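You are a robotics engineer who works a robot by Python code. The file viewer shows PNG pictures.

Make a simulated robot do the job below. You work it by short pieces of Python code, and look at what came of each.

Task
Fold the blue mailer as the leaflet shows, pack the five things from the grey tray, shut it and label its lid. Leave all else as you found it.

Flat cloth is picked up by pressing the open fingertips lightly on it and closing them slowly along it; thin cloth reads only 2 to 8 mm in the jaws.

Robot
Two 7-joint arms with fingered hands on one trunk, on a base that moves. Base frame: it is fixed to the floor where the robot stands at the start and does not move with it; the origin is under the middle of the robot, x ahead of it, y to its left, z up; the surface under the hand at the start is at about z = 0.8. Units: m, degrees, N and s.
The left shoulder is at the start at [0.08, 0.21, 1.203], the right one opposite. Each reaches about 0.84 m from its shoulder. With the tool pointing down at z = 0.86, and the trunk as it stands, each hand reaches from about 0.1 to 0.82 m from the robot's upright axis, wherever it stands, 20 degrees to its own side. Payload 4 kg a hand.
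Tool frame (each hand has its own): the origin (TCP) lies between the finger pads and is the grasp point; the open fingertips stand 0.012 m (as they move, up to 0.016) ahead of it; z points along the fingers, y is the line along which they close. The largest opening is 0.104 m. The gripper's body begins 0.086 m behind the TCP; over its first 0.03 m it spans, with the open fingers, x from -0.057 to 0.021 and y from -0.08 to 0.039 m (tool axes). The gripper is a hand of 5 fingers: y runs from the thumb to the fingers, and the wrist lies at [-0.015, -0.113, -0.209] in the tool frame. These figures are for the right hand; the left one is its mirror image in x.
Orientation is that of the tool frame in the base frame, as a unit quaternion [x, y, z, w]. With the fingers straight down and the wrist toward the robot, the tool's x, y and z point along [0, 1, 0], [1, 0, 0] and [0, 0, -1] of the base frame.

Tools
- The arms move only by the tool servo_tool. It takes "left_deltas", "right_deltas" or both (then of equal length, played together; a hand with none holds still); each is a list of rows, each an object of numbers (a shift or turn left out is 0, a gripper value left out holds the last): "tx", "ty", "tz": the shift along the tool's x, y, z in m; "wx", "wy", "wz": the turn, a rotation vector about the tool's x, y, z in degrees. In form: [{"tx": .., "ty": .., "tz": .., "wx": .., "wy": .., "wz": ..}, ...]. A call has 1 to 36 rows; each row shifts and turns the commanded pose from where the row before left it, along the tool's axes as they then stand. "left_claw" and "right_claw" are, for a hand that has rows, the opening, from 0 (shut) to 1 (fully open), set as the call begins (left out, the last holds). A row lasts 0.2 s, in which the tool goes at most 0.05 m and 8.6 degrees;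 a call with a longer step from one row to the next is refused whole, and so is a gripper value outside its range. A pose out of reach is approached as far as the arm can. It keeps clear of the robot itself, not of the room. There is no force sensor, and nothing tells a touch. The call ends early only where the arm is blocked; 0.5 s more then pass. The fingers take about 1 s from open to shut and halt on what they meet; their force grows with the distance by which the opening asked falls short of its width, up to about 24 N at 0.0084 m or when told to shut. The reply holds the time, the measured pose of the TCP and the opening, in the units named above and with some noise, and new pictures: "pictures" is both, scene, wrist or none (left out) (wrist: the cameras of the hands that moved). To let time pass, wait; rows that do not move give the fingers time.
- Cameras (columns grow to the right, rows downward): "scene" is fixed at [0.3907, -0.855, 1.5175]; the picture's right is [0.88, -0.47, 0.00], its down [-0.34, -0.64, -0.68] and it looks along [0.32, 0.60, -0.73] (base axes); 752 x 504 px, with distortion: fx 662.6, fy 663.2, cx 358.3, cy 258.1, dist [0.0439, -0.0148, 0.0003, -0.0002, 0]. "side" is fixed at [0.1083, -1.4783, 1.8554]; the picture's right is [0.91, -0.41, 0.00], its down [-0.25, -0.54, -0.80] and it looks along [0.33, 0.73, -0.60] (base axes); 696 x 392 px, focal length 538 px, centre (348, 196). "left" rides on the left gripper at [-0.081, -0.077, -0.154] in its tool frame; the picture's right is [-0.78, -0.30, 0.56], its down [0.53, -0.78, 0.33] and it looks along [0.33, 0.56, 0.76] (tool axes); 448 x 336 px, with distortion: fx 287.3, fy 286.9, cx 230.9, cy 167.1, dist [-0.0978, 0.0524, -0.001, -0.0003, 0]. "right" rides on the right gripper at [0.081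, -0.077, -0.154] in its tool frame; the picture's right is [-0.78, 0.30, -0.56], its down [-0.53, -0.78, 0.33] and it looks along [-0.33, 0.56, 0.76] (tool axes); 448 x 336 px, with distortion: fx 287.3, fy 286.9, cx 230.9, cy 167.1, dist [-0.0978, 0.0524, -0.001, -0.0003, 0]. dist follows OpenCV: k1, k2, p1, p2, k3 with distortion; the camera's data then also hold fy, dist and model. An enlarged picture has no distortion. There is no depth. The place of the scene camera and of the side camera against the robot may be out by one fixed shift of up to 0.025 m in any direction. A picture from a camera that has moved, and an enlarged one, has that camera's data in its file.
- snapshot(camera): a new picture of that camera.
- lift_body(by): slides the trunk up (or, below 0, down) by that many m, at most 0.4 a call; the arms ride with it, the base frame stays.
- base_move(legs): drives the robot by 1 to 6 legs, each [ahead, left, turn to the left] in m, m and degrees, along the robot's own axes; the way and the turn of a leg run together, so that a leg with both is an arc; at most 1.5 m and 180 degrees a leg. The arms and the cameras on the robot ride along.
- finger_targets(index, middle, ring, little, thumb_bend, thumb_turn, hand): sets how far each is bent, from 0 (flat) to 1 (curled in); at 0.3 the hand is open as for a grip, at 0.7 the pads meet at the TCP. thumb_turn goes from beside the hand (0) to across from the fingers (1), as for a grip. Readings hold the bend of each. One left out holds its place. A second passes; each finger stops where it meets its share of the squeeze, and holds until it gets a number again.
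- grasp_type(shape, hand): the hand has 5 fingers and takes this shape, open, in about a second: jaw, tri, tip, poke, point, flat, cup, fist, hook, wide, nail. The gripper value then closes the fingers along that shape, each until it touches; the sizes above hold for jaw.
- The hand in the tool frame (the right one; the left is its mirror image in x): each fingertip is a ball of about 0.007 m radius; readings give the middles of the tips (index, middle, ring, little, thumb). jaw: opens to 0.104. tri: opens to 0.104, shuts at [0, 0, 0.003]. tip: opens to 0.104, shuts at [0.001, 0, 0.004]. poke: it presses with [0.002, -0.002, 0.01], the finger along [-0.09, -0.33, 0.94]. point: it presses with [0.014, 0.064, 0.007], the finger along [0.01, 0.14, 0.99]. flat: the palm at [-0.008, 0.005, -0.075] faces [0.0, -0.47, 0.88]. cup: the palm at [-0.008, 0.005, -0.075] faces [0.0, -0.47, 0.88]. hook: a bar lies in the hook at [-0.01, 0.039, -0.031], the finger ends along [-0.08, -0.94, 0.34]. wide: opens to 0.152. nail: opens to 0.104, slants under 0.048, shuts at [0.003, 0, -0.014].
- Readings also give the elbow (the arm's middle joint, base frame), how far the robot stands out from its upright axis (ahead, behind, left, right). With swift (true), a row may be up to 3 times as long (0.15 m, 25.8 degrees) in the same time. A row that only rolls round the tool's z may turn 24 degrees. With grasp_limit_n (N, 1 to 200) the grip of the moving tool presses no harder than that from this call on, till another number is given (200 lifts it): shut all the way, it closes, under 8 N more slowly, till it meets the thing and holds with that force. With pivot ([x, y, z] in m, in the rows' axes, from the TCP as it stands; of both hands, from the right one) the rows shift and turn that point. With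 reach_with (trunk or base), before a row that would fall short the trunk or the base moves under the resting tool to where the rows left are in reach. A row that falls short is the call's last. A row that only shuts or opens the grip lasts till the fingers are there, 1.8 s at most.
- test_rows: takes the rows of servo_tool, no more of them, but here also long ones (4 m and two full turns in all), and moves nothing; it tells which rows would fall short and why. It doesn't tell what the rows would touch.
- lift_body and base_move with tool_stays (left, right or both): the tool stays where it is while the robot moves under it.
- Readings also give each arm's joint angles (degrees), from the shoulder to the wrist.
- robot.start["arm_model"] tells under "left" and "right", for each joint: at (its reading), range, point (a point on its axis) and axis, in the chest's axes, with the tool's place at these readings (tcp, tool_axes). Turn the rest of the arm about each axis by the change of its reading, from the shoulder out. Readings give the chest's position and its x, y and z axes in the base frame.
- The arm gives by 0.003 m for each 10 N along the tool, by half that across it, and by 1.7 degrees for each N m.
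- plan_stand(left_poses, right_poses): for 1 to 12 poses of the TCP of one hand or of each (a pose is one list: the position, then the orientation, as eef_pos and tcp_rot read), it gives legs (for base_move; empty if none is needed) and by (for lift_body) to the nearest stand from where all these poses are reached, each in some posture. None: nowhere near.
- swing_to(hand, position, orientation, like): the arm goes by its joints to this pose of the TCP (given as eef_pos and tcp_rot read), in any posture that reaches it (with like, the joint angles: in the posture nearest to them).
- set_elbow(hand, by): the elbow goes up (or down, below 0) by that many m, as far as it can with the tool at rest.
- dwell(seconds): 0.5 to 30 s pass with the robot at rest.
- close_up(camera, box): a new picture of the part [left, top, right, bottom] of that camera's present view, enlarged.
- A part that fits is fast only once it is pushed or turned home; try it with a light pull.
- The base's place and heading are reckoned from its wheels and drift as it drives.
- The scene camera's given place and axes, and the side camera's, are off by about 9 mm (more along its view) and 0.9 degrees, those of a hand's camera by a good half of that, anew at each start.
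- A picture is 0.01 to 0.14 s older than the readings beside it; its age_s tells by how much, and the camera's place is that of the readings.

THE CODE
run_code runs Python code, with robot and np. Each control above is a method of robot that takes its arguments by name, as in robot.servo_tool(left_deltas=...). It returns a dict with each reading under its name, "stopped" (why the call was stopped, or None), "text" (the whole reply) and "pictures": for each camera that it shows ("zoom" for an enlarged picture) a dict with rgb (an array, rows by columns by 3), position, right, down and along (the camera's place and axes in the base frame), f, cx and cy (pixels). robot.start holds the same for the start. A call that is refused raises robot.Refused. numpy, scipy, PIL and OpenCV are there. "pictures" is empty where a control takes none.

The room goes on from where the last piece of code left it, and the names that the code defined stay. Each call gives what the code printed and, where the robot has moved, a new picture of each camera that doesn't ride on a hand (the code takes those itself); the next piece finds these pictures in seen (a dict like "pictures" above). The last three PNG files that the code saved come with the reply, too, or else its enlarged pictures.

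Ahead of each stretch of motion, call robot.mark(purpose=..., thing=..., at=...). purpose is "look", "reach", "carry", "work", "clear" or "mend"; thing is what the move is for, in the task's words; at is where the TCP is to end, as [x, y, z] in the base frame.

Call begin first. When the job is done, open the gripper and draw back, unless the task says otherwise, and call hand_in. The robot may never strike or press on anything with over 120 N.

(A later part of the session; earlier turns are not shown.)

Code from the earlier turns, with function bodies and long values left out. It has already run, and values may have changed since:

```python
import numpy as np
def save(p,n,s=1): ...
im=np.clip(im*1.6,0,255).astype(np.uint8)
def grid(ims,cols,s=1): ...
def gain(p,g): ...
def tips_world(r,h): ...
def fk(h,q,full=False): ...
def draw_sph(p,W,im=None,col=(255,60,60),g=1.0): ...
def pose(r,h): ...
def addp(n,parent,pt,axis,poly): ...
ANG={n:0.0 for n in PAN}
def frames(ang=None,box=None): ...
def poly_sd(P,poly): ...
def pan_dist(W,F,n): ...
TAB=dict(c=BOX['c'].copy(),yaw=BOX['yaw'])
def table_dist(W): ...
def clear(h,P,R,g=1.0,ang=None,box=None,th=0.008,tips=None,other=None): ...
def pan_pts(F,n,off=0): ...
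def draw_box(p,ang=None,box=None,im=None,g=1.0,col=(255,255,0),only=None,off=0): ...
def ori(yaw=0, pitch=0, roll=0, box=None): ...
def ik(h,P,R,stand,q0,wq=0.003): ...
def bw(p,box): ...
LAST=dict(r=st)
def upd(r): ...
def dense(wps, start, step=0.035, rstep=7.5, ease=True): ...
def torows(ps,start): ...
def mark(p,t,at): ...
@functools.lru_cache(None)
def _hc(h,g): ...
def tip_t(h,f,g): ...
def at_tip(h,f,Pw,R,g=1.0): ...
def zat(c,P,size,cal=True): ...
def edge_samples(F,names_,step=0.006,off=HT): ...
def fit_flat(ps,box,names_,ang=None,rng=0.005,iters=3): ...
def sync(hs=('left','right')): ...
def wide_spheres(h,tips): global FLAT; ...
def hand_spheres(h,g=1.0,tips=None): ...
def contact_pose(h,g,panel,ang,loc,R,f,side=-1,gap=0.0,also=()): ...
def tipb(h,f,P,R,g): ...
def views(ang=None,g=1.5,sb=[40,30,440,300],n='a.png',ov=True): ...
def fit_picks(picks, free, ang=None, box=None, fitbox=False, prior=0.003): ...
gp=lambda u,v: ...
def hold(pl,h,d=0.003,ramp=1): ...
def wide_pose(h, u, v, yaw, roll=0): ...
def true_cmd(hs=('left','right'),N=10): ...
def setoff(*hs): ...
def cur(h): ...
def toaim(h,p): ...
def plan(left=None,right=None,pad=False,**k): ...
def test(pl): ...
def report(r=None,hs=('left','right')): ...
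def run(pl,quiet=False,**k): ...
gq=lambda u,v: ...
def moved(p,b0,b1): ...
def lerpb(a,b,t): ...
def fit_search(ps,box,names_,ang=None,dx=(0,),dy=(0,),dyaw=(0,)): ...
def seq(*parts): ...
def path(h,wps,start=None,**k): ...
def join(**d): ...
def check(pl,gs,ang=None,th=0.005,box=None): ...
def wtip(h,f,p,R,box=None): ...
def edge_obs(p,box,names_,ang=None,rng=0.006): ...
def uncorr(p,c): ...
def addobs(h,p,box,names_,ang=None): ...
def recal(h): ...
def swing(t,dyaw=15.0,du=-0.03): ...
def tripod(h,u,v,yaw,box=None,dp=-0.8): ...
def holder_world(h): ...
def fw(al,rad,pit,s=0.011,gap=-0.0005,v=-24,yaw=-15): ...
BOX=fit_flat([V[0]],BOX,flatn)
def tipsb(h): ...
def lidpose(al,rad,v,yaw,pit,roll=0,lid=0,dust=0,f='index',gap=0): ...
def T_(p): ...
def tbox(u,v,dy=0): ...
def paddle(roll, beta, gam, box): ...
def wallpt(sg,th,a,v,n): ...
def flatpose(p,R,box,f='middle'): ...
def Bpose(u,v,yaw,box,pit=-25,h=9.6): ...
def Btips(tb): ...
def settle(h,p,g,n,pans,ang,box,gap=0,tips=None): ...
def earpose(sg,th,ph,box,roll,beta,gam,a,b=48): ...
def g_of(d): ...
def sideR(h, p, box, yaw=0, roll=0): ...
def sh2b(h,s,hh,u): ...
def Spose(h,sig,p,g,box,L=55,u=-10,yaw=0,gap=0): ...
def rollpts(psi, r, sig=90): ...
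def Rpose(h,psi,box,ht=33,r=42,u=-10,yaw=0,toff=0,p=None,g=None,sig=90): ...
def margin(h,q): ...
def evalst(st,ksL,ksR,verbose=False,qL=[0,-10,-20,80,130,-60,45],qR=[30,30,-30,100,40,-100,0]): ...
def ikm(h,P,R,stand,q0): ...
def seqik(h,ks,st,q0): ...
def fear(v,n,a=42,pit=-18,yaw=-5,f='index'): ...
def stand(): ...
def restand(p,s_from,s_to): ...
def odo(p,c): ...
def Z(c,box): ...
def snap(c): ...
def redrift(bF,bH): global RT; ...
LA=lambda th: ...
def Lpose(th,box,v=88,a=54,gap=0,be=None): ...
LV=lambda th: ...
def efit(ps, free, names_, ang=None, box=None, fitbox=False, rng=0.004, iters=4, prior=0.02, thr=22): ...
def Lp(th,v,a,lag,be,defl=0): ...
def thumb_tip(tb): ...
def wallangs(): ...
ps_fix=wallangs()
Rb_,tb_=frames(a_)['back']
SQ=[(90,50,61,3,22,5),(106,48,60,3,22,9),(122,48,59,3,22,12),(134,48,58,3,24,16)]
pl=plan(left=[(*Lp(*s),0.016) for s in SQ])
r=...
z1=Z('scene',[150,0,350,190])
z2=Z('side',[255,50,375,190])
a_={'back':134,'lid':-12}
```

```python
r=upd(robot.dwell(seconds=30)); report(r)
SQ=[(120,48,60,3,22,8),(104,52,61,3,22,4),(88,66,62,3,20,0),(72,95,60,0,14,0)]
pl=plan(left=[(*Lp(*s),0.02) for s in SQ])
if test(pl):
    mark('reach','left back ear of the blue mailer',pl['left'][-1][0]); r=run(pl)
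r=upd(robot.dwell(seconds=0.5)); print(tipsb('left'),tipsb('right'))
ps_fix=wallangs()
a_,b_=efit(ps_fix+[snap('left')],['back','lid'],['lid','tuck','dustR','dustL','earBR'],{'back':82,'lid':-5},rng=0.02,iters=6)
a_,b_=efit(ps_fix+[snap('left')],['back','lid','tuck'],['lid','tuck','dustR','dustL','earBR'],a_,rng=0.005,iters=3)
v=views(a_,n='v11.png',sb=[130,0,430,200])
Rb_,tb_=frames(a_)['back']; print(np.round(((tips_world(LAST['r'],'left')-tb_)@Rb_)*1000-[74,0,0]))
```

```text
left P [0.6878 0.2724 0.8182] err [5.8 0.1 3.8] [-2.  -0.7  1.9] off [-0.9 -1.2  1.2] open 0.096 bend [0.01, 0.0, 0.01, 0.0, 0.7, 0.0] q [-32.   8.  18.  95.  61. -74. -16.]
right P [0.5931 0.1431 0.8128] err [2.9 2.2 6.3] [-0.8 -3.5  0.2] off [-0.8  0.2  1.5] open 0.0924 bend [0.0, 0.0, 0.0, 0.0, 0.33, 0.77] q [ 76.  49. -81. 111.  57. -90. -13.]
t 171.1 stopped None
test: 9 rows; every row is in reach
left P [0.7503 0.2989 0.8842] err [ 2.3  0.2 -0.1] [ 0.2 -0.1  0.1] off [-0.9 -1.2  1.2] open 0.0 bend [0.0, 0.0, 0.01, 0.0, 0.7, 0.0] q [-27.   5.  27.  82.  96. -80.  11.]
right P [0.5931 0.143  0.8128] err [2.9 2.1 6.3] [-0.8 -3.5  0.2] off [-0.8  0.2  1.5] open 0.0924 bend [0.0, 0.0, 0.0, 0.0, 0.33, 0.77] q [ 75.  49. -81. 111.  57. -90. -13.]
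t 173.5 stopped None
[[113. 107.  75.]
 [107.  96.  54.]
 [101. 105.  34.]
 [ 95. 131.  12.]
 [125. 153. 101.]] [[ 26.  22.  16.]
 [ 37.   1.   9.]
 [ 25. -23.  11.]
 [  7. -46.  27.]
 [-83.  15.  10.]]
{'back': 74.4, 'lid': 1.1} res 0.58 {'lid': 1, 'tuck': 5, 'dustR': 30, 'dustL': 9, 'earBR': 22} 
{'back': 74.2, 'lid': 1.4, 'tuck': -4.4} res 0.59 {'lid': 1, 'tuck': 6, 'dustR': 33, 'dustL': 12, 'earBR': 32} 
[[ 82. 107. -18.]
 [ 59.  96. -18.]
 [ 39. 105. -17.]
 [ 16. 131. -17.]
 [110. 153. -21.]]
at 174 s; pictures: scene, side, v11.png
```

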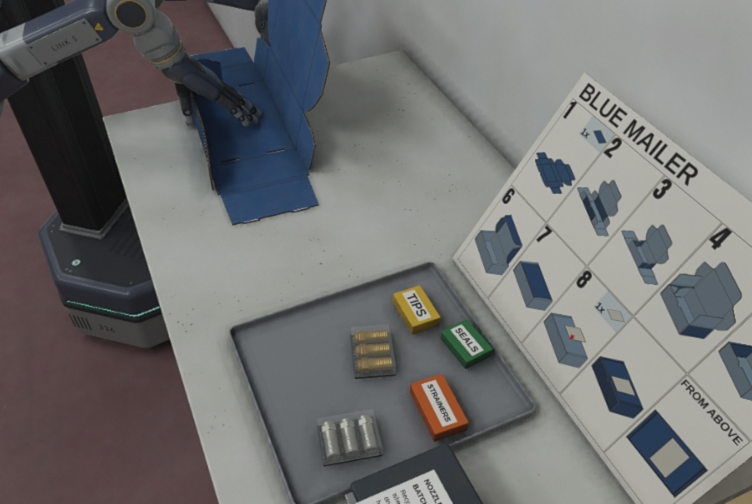

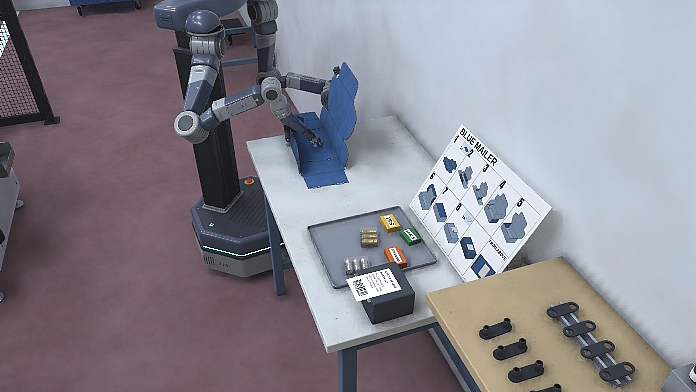

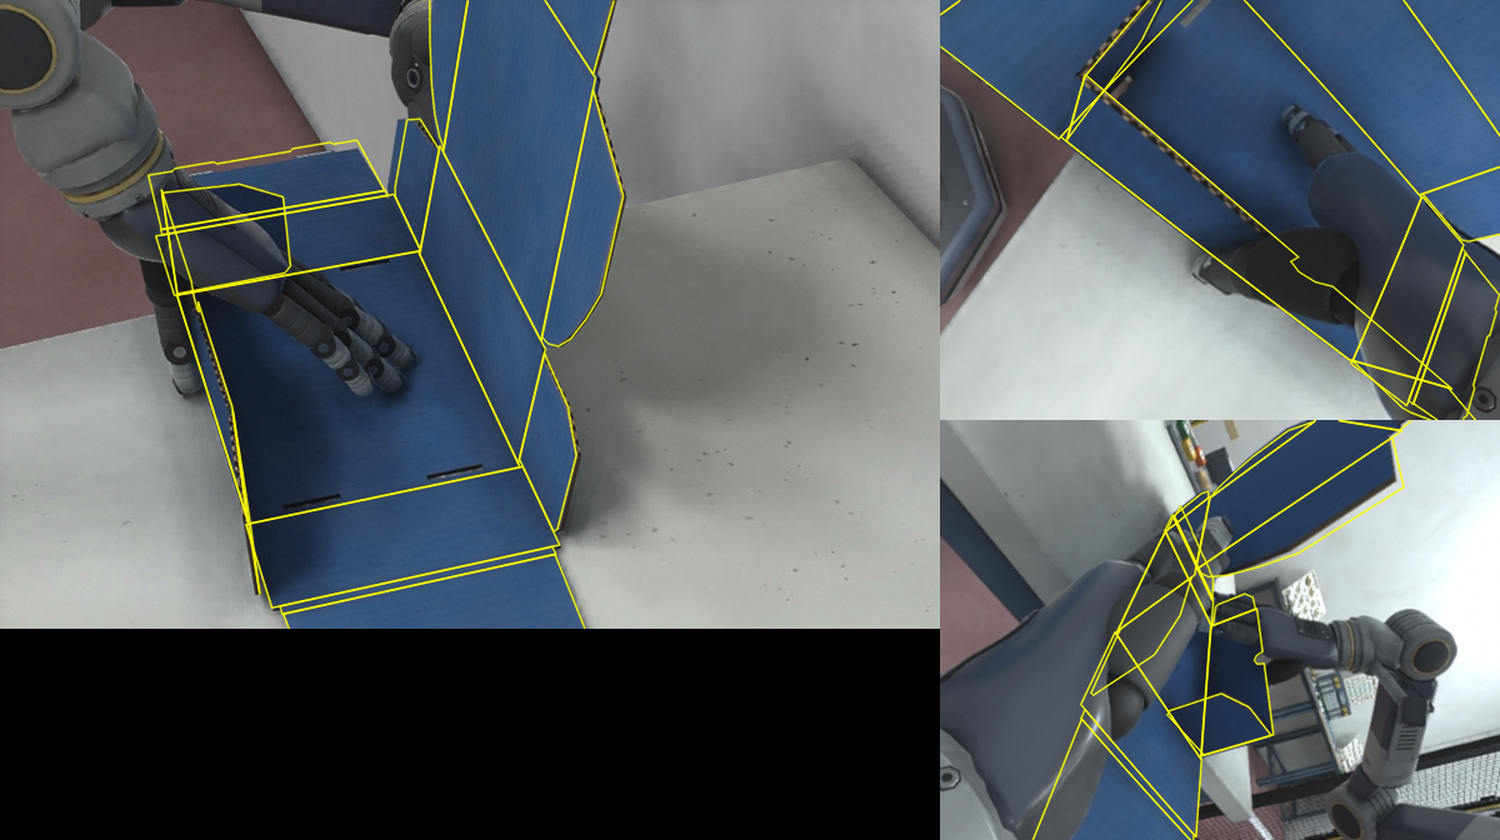

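```python
ANG.update(back=74.5,lid=0,tuck=-2,earBL=2,sideL=-3,dustL=1)
Bw=holder_world('right')
def EB(ph,b=48,th=76): return earpose(1,th,ph,BOX,74,np.interp(ph,[0,90,160],[5,0,-10]),-10,56,b)
def EF(ph,b=46,th=88): return earpose(-1,th,ph,BOX,88,np.interp(ph,[90,165],[0,12]),-12,54,b)
for ph in (-12,0,25,50,75,100,125,145,160):
    p=EB(ph); print('B',ph,tipb('left','middle',*p,'flat'),clear('left',*p,'flat',{'earBL':max(ph,2)},BOX,0.008,other=Bw))
for ph in (75,100,125,145,163):
    p=EF(ph); print('F',ph,tipb('left','middle',*p,'flat'),clear('left',*p,'flat',{'earFL':max(ph,84),'front':88,'earBL':90},BOX,0.008,other=Bw))
wA=[flatpose(wallpt(1,75,58,140,-19),paddle(73,8,-6,BOX),BOX),(*EB(-10),0.02)]+[(*EB(ph),0.02) for ph in (20,50,75,100,125,145,160)]
pl=plan(left=wA); check({'left':pl['left'][:5]},dict(left='flat',right='wide')); test(pl)
```

```text
B -12 [105. 157.  51.] []
B 0 [ 96. 160.  53.] ['earBL:ring 0']
B 25 [ 75. 159.  58.] ['earBL:middle -1']
B 50 [ 57. 149.  63.] ['earBL:middle -1']
B 75 [ 45. 133.  66.] ['earBL:middle -0']
B 100 [ 40. 112.  67.] ['earBL:middle_nail -0']
B 125 [45. 92. 66.] ['earBL:middle_nail -2']
B 145 [54. 78. 64.] ['earBL:middle_nail -2']
B 160 [64. 70. 61.] ['earBL:middle_nail -2']
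F 75 [-34. 132.  57.] ['earFL:middle_nail 7']
F 100 [-29. 112.  57.] ['earFL:middle 0']
F 125 [-33.  93.  57.] ['earFL:middle 0']
F 145 [-42.  79.  56.] ['earFL:middle 0']
F 163 [-54.  71.  56.] ['earFL:middle 0']
0 L [] R ['base:middle -8', 'front:thumb -2', 'TABLE:middle -11']
2 L ['earBL:ring -7'] R ['base:middle -8', 'front:thumb -2', 'TABLE:middle -11']
3 L ['earBL:middle 5'] R ['base:middle -8', 'front:thumb -2', 'TABLE:middle -11']
4 L [] R ['base:middle -8', 'front:thumb -2', 'TABLE:middle -11']
test: 11 rows; every row is in reach
at 174 s; pictures: scene, side
```

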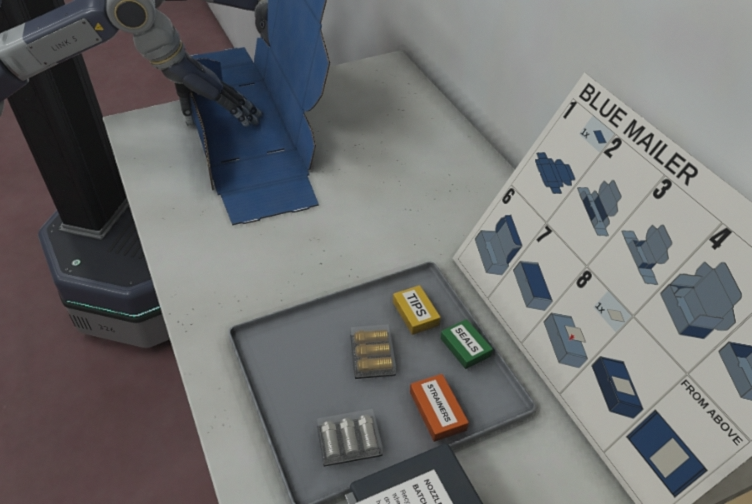

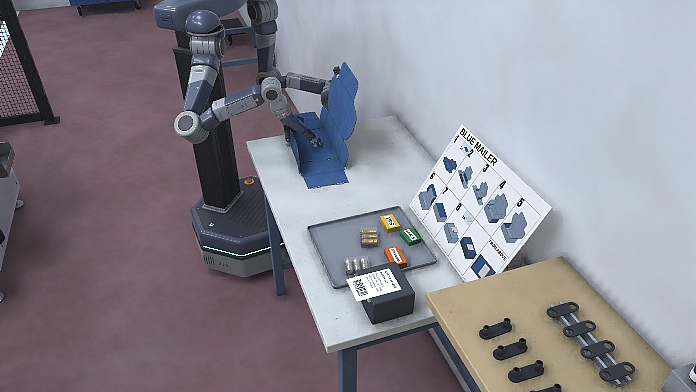

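```python
def EB(ph,b=47,th=76): return earpose(1,th,ph,BOX,74,np.interp(ph,[0,90,160],[5,0,-10]),-11,53,b)
wA=[flatpose(wallpt(1,75,56,140,-19),paddle(73,8,-6,BOX),BOX),(*EB(-10),0.02)]+[(*EB(ph),0.018) for ph in (20,50,75,100,125,145,163)]
pl=plan(left=wA)
mark('work','left back ear of the blue mailer',wA[-1][0]); r=run(pl); print(tipsb('left'))
v=views({'earBL':155},n='v12.png',sb=[150,0,350,134])
```

```text
left P [0.6732 0.2515 0.9007] err [-0.1  3.1 -2.4] [-0.3 -0.2  0.2] off [-0.9 -1.2  1.2] open 0.0 bend [0.0, 0.01, 0.01, 0.0, 0.7, 0.0] q [-36.  -7.   6. 110.  56. -37.  52.]
right P [0.5931 0.1432 0.8128] err [2.9 2.3 6.3] [-0.8 -3.5  0.2] off [-0.8  0.2  1.5] open 0.0922 bend [0.0, 0.0, 0.0, 0.0, 0.33, 0.77] q [ 75.  49. -81. 111.  57. -90. -13.]
t 176.6 stopped None
[[ 67.  78.  80.]
 [ 65.  73.  57.]
 [ 57.  85.  39.]
 [ 43. 112.  24.]
 [ 61. 116. 119.]]
at 177 s; pictures: scene, side, v12.png
```

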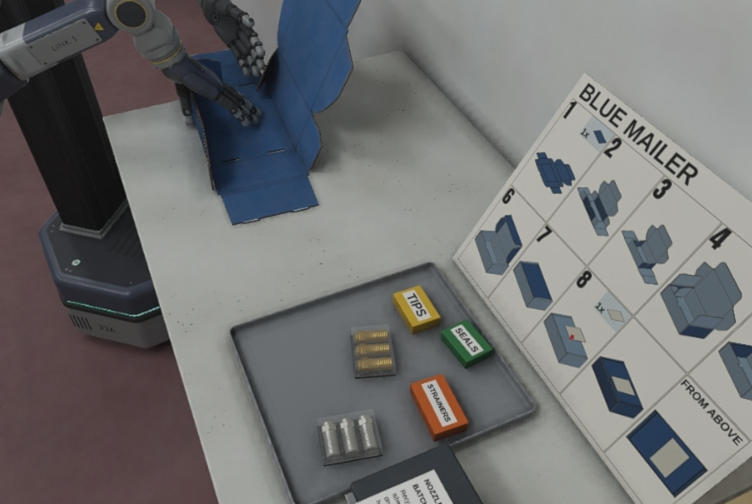

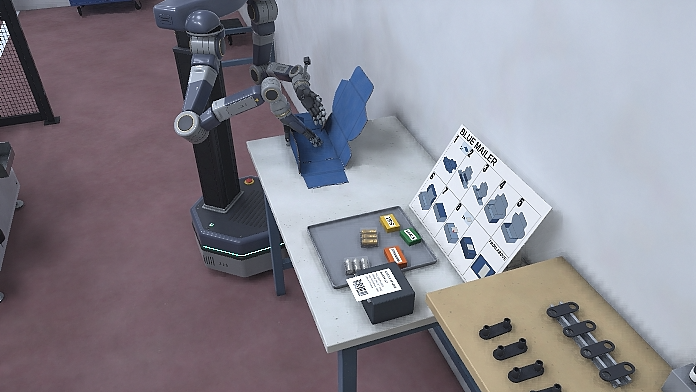

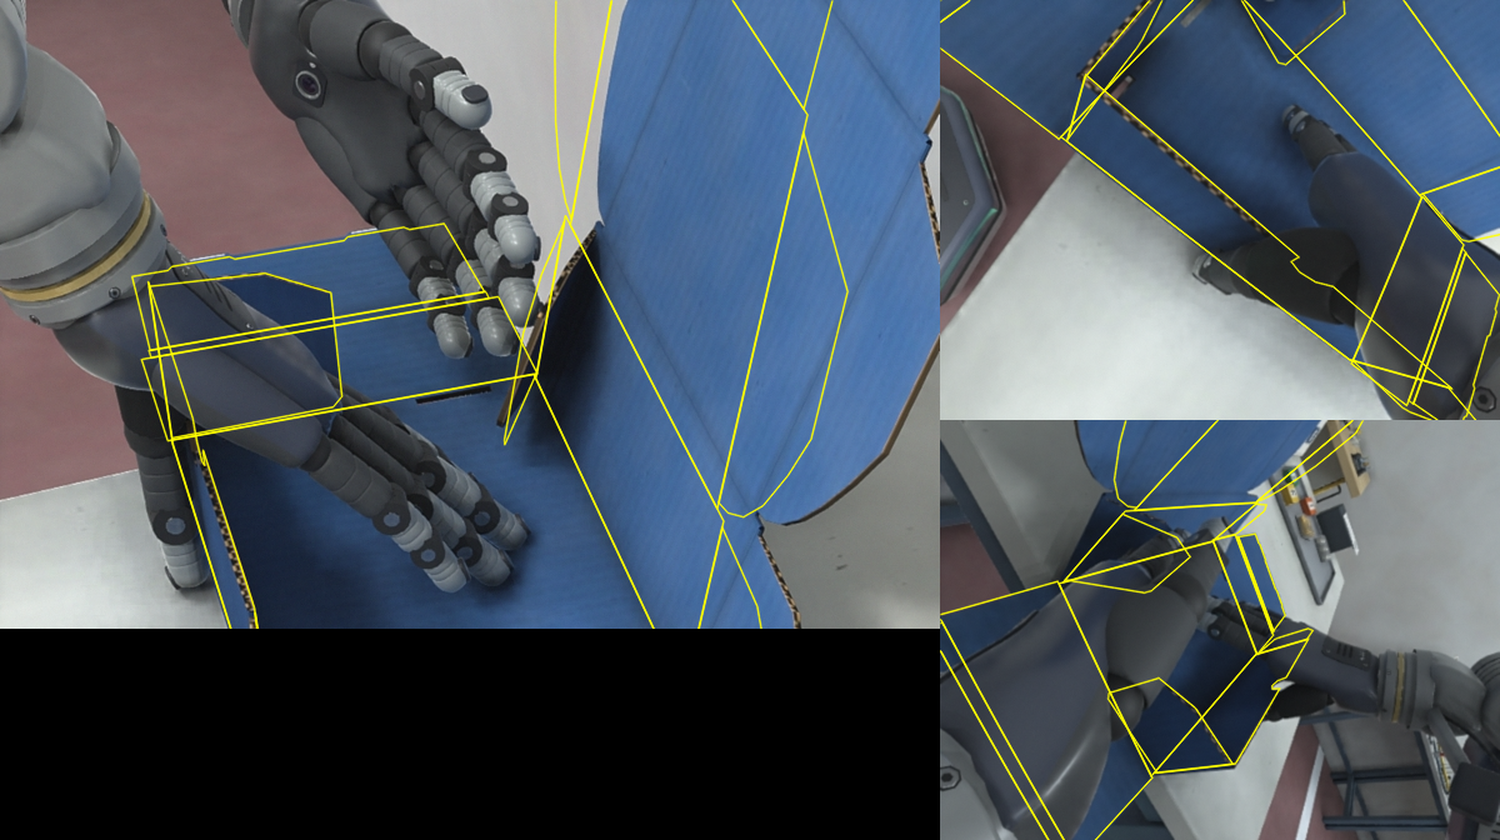

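```python
pl=plan(left=[(*earpose(1,62,165,BOX,72,-10,-11,53,47),0.008)])
r=run(pl); r=upd(robot.dwell(seconds=5))
ps_fix=wallangs(); a_,b_=efit(ps_fix,['back'],['lid','tuck','dustR','dustL','earBR'],{'back':61},rng=0.015,iters=4)
zz=Z('scene',[215,30,305,110]); save(draw_box(zz,dict(a_,earBL=160),g=1.8,only=['earBL','back']),'z0.png')
wA=[(*EB(135,th=66),0.02),(*EB(100,th=70),0.02),flatpose([15,134,60],paddle(80,0,-12,BOX),BOX),EF(72)]
pl=plan(left=wA)
if test(pl):
    mark('reach','left front ear of the blue mailer',wA[-1][0]); r=run(pl)
r=upd(robot.finger_targets(hand='right',thumb_bend=0.58)); r=upd(robot.dwell(seconds=1)); print(r['right_bend'],tipsb('right')[4])
ps_fix=wallangs(); a_,b_=efit(ps_fix,['back'],['lid','tuck','dustR','dustL','earBR'],{'back':70},rng=0.015,iters=4)
v=views(dict(a_,earBL=90,front=88),n='v13.png',sb=[150,0,350,134])
```

```text
left P [0.6887 0.2482 0.9037] err [-1.1  3.3 -2. ] [-0.2 -0.2 -0.1] off [-0.9 -1.2  1.2] open 0.0 bend [0.0, 0.0, 0.01, 0.0, 0.7, 0.0] q [-34.  -6.   8. 109.  59. -41.  51.]
right P [0.5931 0.1432 0.8128] err [2.9 2.3 6.3] [-0.8 -3.5  0.2] off [-0.8  0.2  1.5] open 0.0922 bend [0.0, 0.0, 0.0, 0.0, 0.33, 0.77] q [ 75.  49. -81. 111.  57. -90. -13.]
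t 177.8 stopped None
{'back': 51.1} res 0.48 {'lid': 1, 'tuck': 10, 'dustR': 30, 'dustL': 12, 'earBR': 17} 
test: 7 rows; every row is in reach
left P [0.589  0.3468 0.8776] err [-0.8  3.4 -6.1] [ 0.2 -0.1  0.3] off [-0.9 -1.2  1.2] open 0.0 bend [0.0, 0.0, 0.01, 0.0, 0.7, 0.0] q [-38. -27.  -2. 121.  61. -32.  31.]
right P [0.5932 0.1435 0.8116] err [3.  2.6 5.1] [-0.8 -3.4  0.4] off [-0.8  0.2  1.5] open 0.0921 bend [0.0, 0.0, 0.0, 0.0, 0.33, 0.77] q [ 75.  49. -81. 111.  57. -90. -13.]
t 184.7 stopped None
[0.0, 0.0, 0.01, 0.0, 0.75, 0.55] [-90.  36.  15.]
{'back': 52.6} res 0.5 {'lid': 1, 'tuck': 9, 'dustR': 30, 'dustL': 12, 'earBR': 17}
at 187 s; pictures: scene, side, z0.png, v13.png
```

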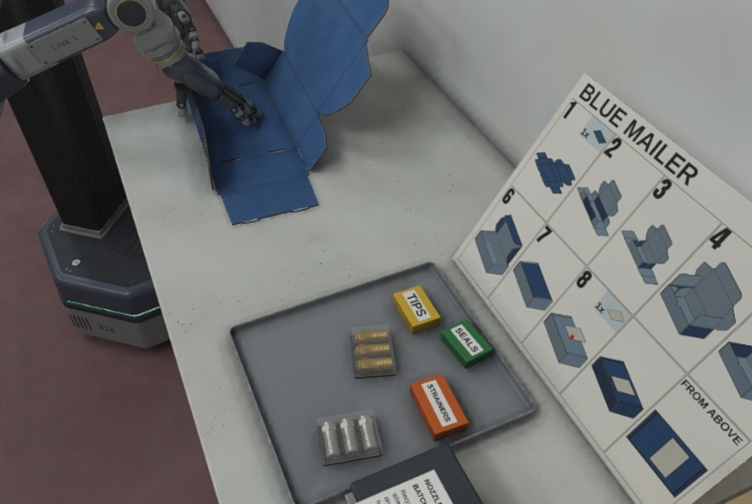

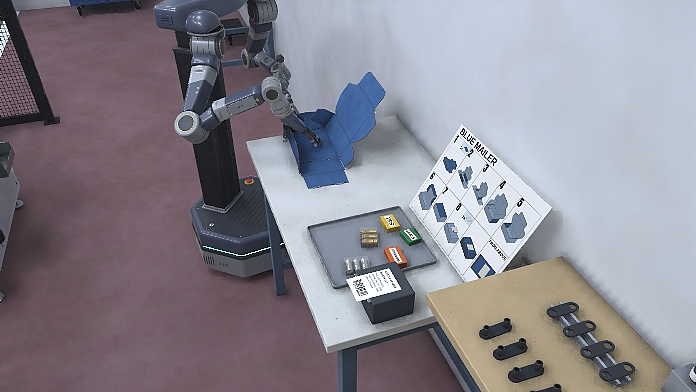

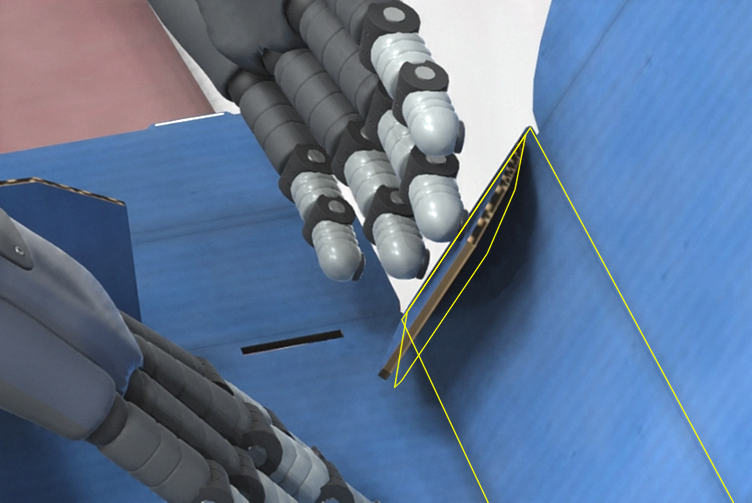

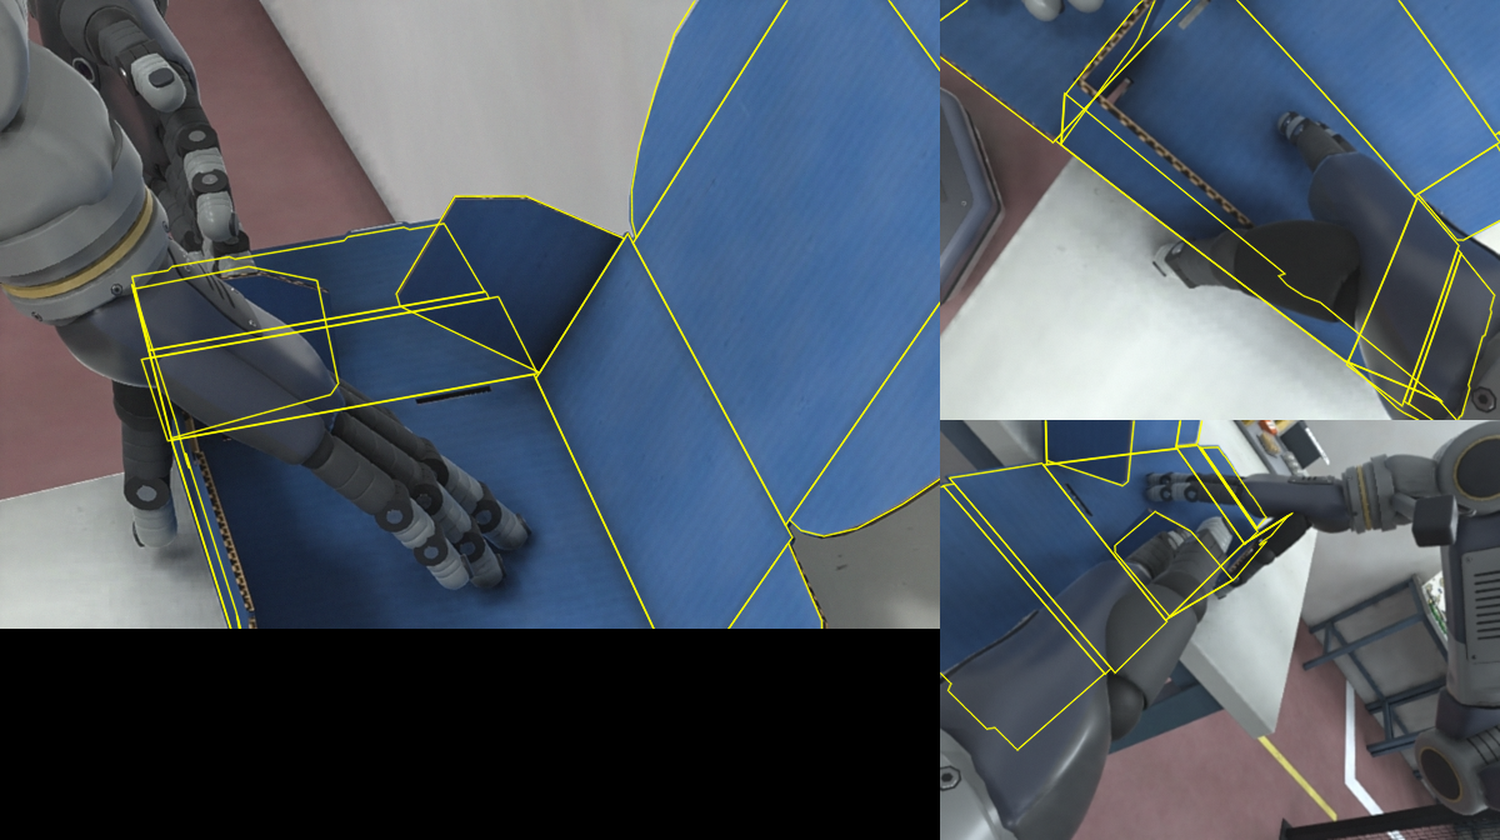

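```python
ANG.update(back=52.6,earBL=90)
r=upd(robot.finger_targets(hand='right',thumb_bend=0.35,thumb_turn=0.97)); r=upd(robot.dwell(seconds=1)); print(r['right_bend'],tipsb('right')[4],r['right_fingertips'][4])
zr=Z('right',[20,0,300,210]); zs=Z('scene',[160,40,280,200])
for f_ in (65,75,85): 
    im=draw_box(zr,{'front':f_},g=1.4,only=['front'],im=None if f_==65 else im,col={65:(255,0,0),75:(0,255,0),85:(255,255,0)}[f_])
save(im,'z0.png',2); save(draw_box(zs,{'front':75},g=1.6,only=['front','earFR']),'z1.png',1.3)
```

```text
[0.0, 0.0, 0.0, 0.01, 0.32, 1.0] [-135.   -6.   26.] [-0.0017, -0.0574, 0.002]
at 189 s; pictures: scene, side, z0.png, z1.png
```

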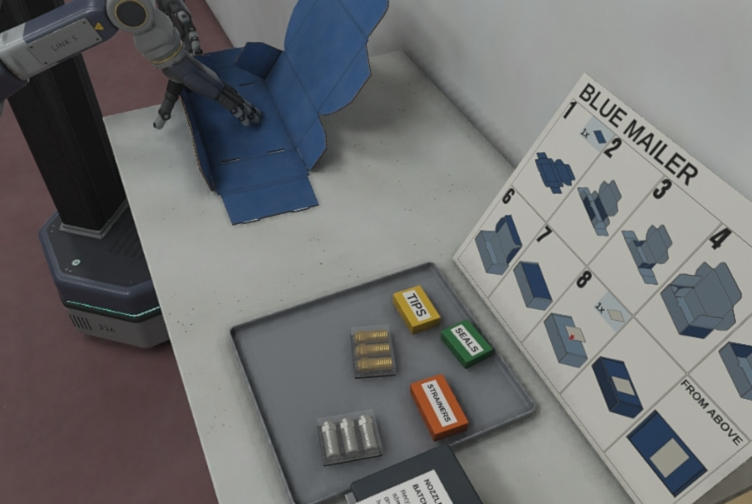

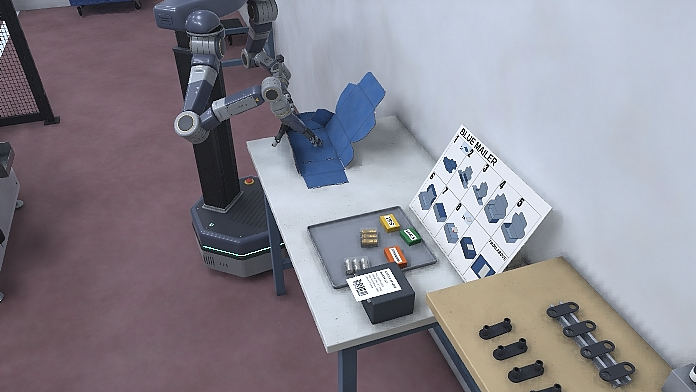

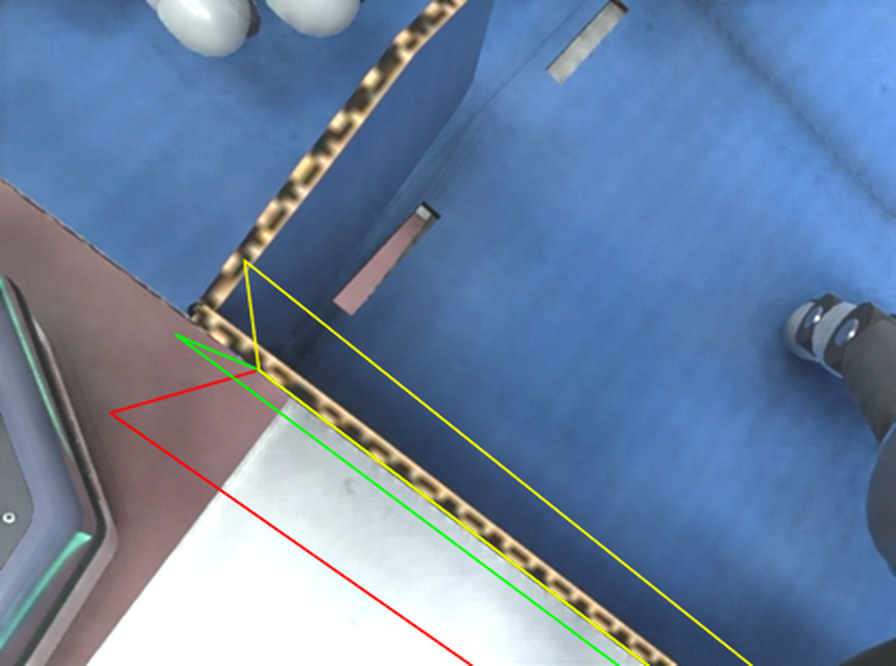

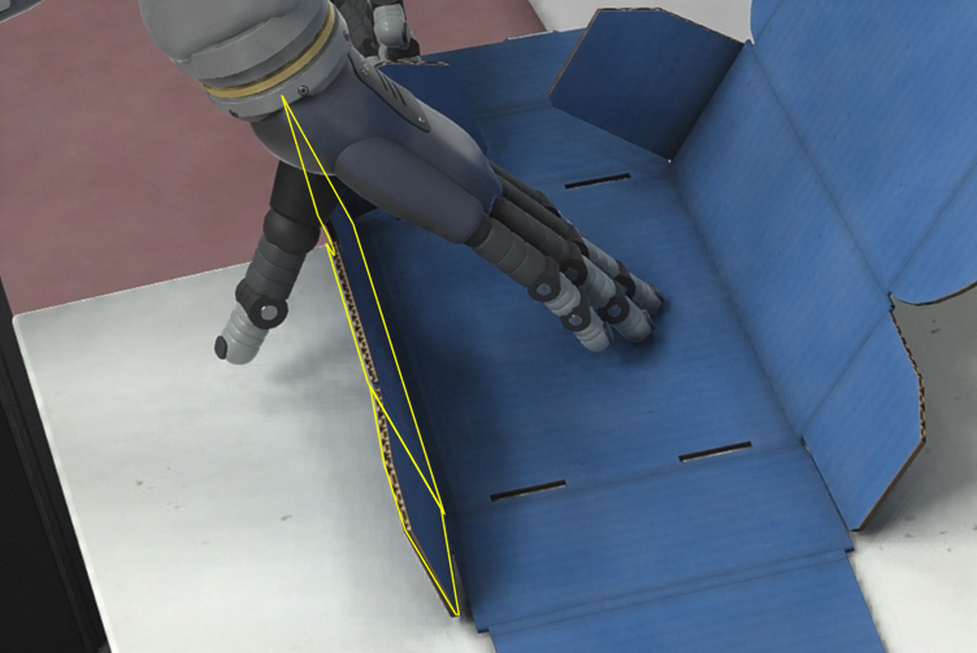

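```python
ANG.update(front=78)
zr=Z('right',[190,170,390,320]); zl=Z('left',[230,40,390,160]); zs=Z('side',[268,110,318,160])
save(gain(zr,2.2),'z0.png',2); save(gain(zl,2.2),'z1.png',2); save(gain(zs,1.8),'z2.png',1.3)
```

```text
at 189 s; pictures: z0.png, z1.png, z2.png
```

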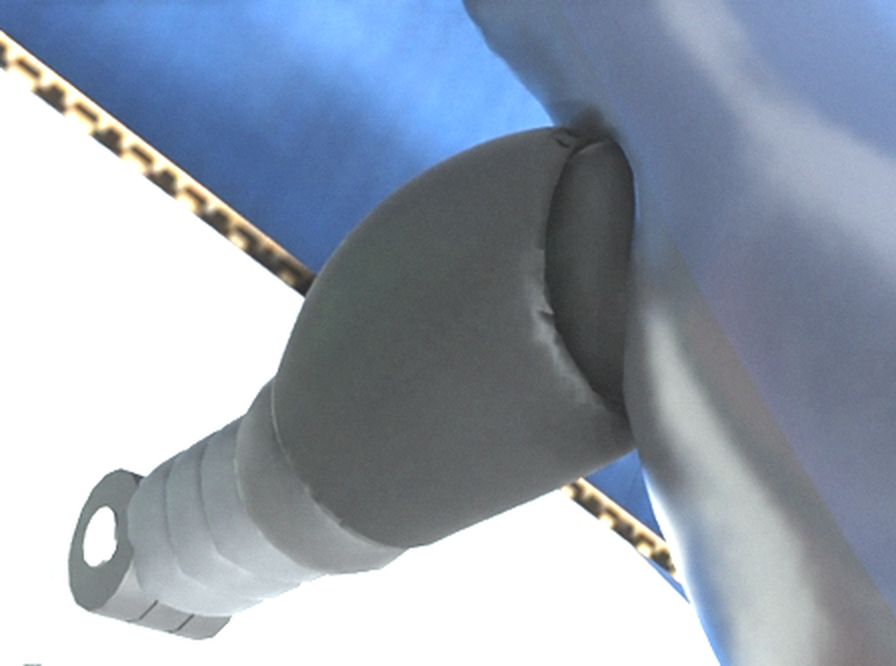

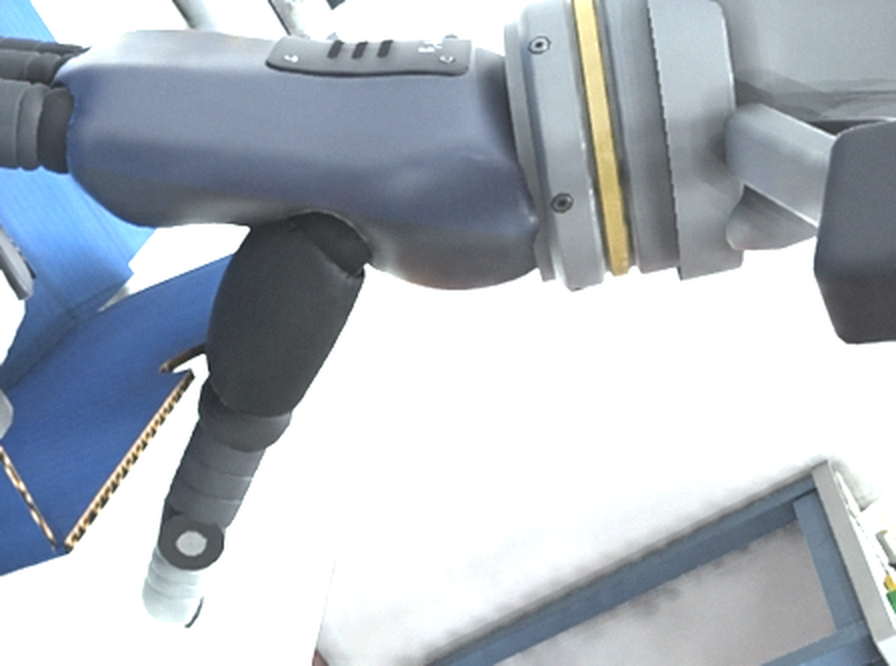

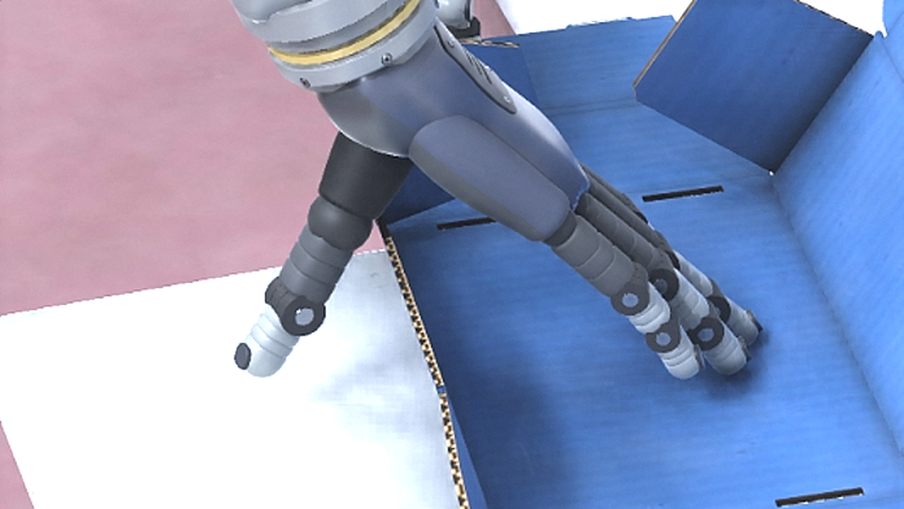

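```python
setoff('left')
r=upd(robot.finger_targets(hand='right',thumb_bend=0.44,thumb_turn=0.97)); print(r['right_bend'],tipsb('right')[4])
def EF(ph,b=46,th=81): return earpose(-1,th,ph,BOX,88,np.interp(ph,[90,165],[0,12]),-12,52,b)
wA=[(*EF(ph),0.018) for ph in (100,125,145,162)]
pl=plan(left=wA); mark('work','left front ear of the blue mailer',wA[-1][0]); r=run(pl); r=upd(robot.dwell(seconds=3))
z0=Z('right',[20,0,300,210])
wA=[(*EF(ph),0.016) for ph in (140,115,90)]+[flatpose([-30,150,78],paddle(88,0,-12,BOX),BOX)]
pl=plan(left=wA); mark('clear','left front ear of the blue mailer',wA[-1][0]); r=run(pl)
r=upd(robot.grasp_type(shape='jaw',hand='left')); print(r['left_opening'],r['left_fingertips'])
z1=Z('right',[20,0,300,210])
save(grid([draw_box(z0,{'front':81,'earFL':160},g=1.4,only=['front','earFL']),draw_box(z1,{'front':82,'earFL':92},g=1.4,only=['front','earFL','base'])],2),'z0.png',1.6)
```

```text
[0.0, 0.0, 0.01, 0.01, 0.32, 1.0] [-130.   -0.   25.]
left P [0.5713 0.2964 0.8888] err [-0.5 -0.9  3. ] [-0.4  0.1 -0.2] off [-1.9  2.  -4.7] open 0.0 bend [0.0, 0.0, 0.01, 0.0, 0.7, 0.0] q [-38.  -9.   1. 110.  66. -48.  31.]
right P [0.594  0.1421 0.8124] err [3.8 1.2 5.9] [-0.9 -3.6  0.2] off [-0.8  0.2  1.5] open 0.1375 bend [0.0, 0.0, 0.0, 0.01, 0.32, 1.0] q [ 75.  49. -81. 112.  57. -90. -13.]
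t 191.8 stopped None
left P [0.5979 0.3565 0.9077] err [ 0.7 -1.5  2.5] [-0.4 -0.1  0.1] off [-1.9  2.  -4.7] open 0.0 bend [0.0, 0.0, 0.01, 0.0, 0.7, 0.0] q [-36. -28.  -0. 127.  59. -37.  34.]
right P [0.5944 0.1415 0.8121] err [4.2 0.6 5.6] [-0.7 -3.6  0.3] off [-0.8  0.2  1.5] open 0.1436 bend [0.0, 0.0, 0.01, 0.01, 0.32, 0.98] q [ 75.  49. -81. 111.  57. -90. -13.]
t 196.5 stopped None
0.0974 [[-0.0055, 0.0589, 0.0025], [0.0108, 0.0614, 0.0041], [0.0278, 0.0661, -0.002], [0.0449, 0.0598, -0.0223], [-0.0078, -0.0526, 0.0042]]
at 198 s; pictures: scene, side, z0.png
```

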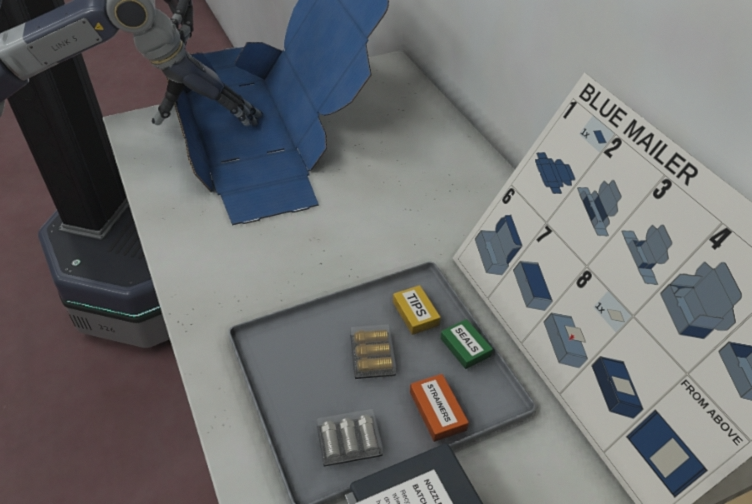

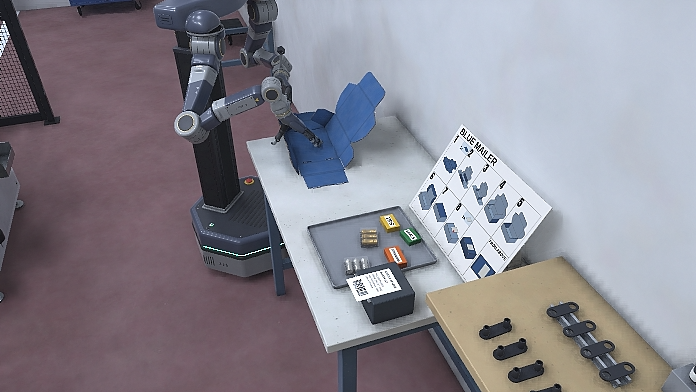

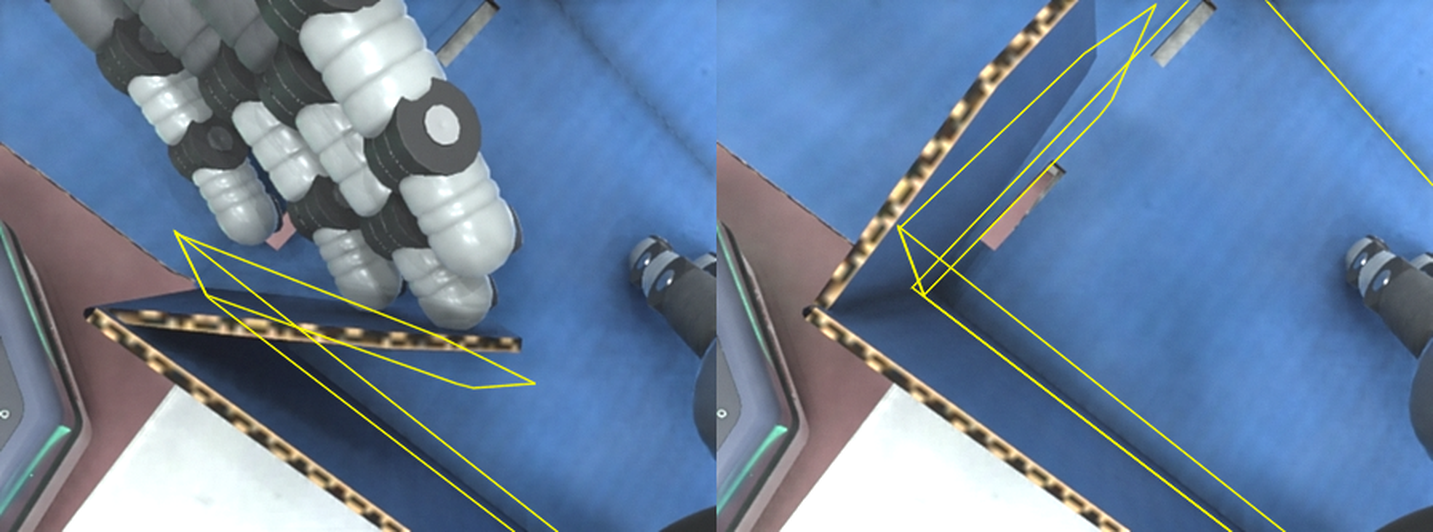

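```python
ANG.update(front=66,earFL=88); print(T_(BOX['c']),BOX['yaw']-TAB['yaw'])
r=upd(robot.finger_targets(hand='right',thumb_bend=0.56,thumb_turn=0.97)); print(r['right_bend'],tipsb('right')[4])
P,R=cur('right'); Bl=(P+[0,0,0.0165],R); BOX0=dict(BOX)
def Bat(u,v,dy): return moved(Bl,BOX0,tbox(u,v,dy))
u0,v0=T_(BOX['c'])[:2]; dy0=BOX['yaw']-TAB['yaw']
wB=[(*Bl,0.01),(*Bat(u0+25,v0-2,dy0),0.014),(*Bat(200,152,dy0/2),0.028),(*Bat(250,147,-1.5),0.018)]
pl=plan(right=wB)
if test(pl):
    mark('carry','blue mailer',wB[-1][0]); r=run(pl)
sideflat=['sideR','stripR','innerR','sideL','innerL']
ps_fix=[Z('scene',[240,0,500,200]),Z('side',[300,50,440,185])]
bF=fit_search(ps_fix,tbox(243,147,-2),sideflat,dx=(-0.016,-0.008,0),dy=(-0.01,0,0.01),dyaw=(-5,0,5)); BOX.update(bF); print(T_(BOX['c']),BOX['yaw']-TAB['yaw'],tipsb('right'))
v=views({'back':62,'lid':10,'front':80},n='v14.png',sb=[220,0,500,188])
```

```text
[ 31.8 170.    0. ] -4.438047832604313
[0.0, 0.0, 0.0, 0.0, 0.32, 0.97] [-132.   10.   25.]
test: 12 rows; every row is in reach
left P [0.5983 0.3562 0.9075] err [ 1.1 -1.8  2.3] [-0.3 -0.1  0.1] off [-1.9  2.  -4.7] open 0.1012 bend [0.31, 0.3, 0.3, 0.31, 0.3, 0.97] q [-36. -28.  -0. 127.  59. -37.  34.]
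right P [0.8081 0.0946 0.8234] err [3.2 0.7 0.4] [ 0.2 -0.5  0. ] off [-0.8  0.2  1.5] open 0.1279 bend [0.0, 0.0, 0.0, 0.0, 0.32, 1.0] q [ 26.  67. -67.  65.  62. -82. -11.]
t 201.9 stopped None
fit n 50 med res mm 0.3 {'c': array([0.8727, 0.08  , 0.8   ]), 'yaw': np.float64(-5.683128813377147)}

[235.9 140.    0. ] -0.4408664446724382 [[  35.   27.   17.]
 [  44.    4.    8.]
 [  37.  -19.   13.]
 [  21.  -39.   34.]
 [-101.  -10.   34.]]
at 202 s; pictures: scene, side, v14.png
```

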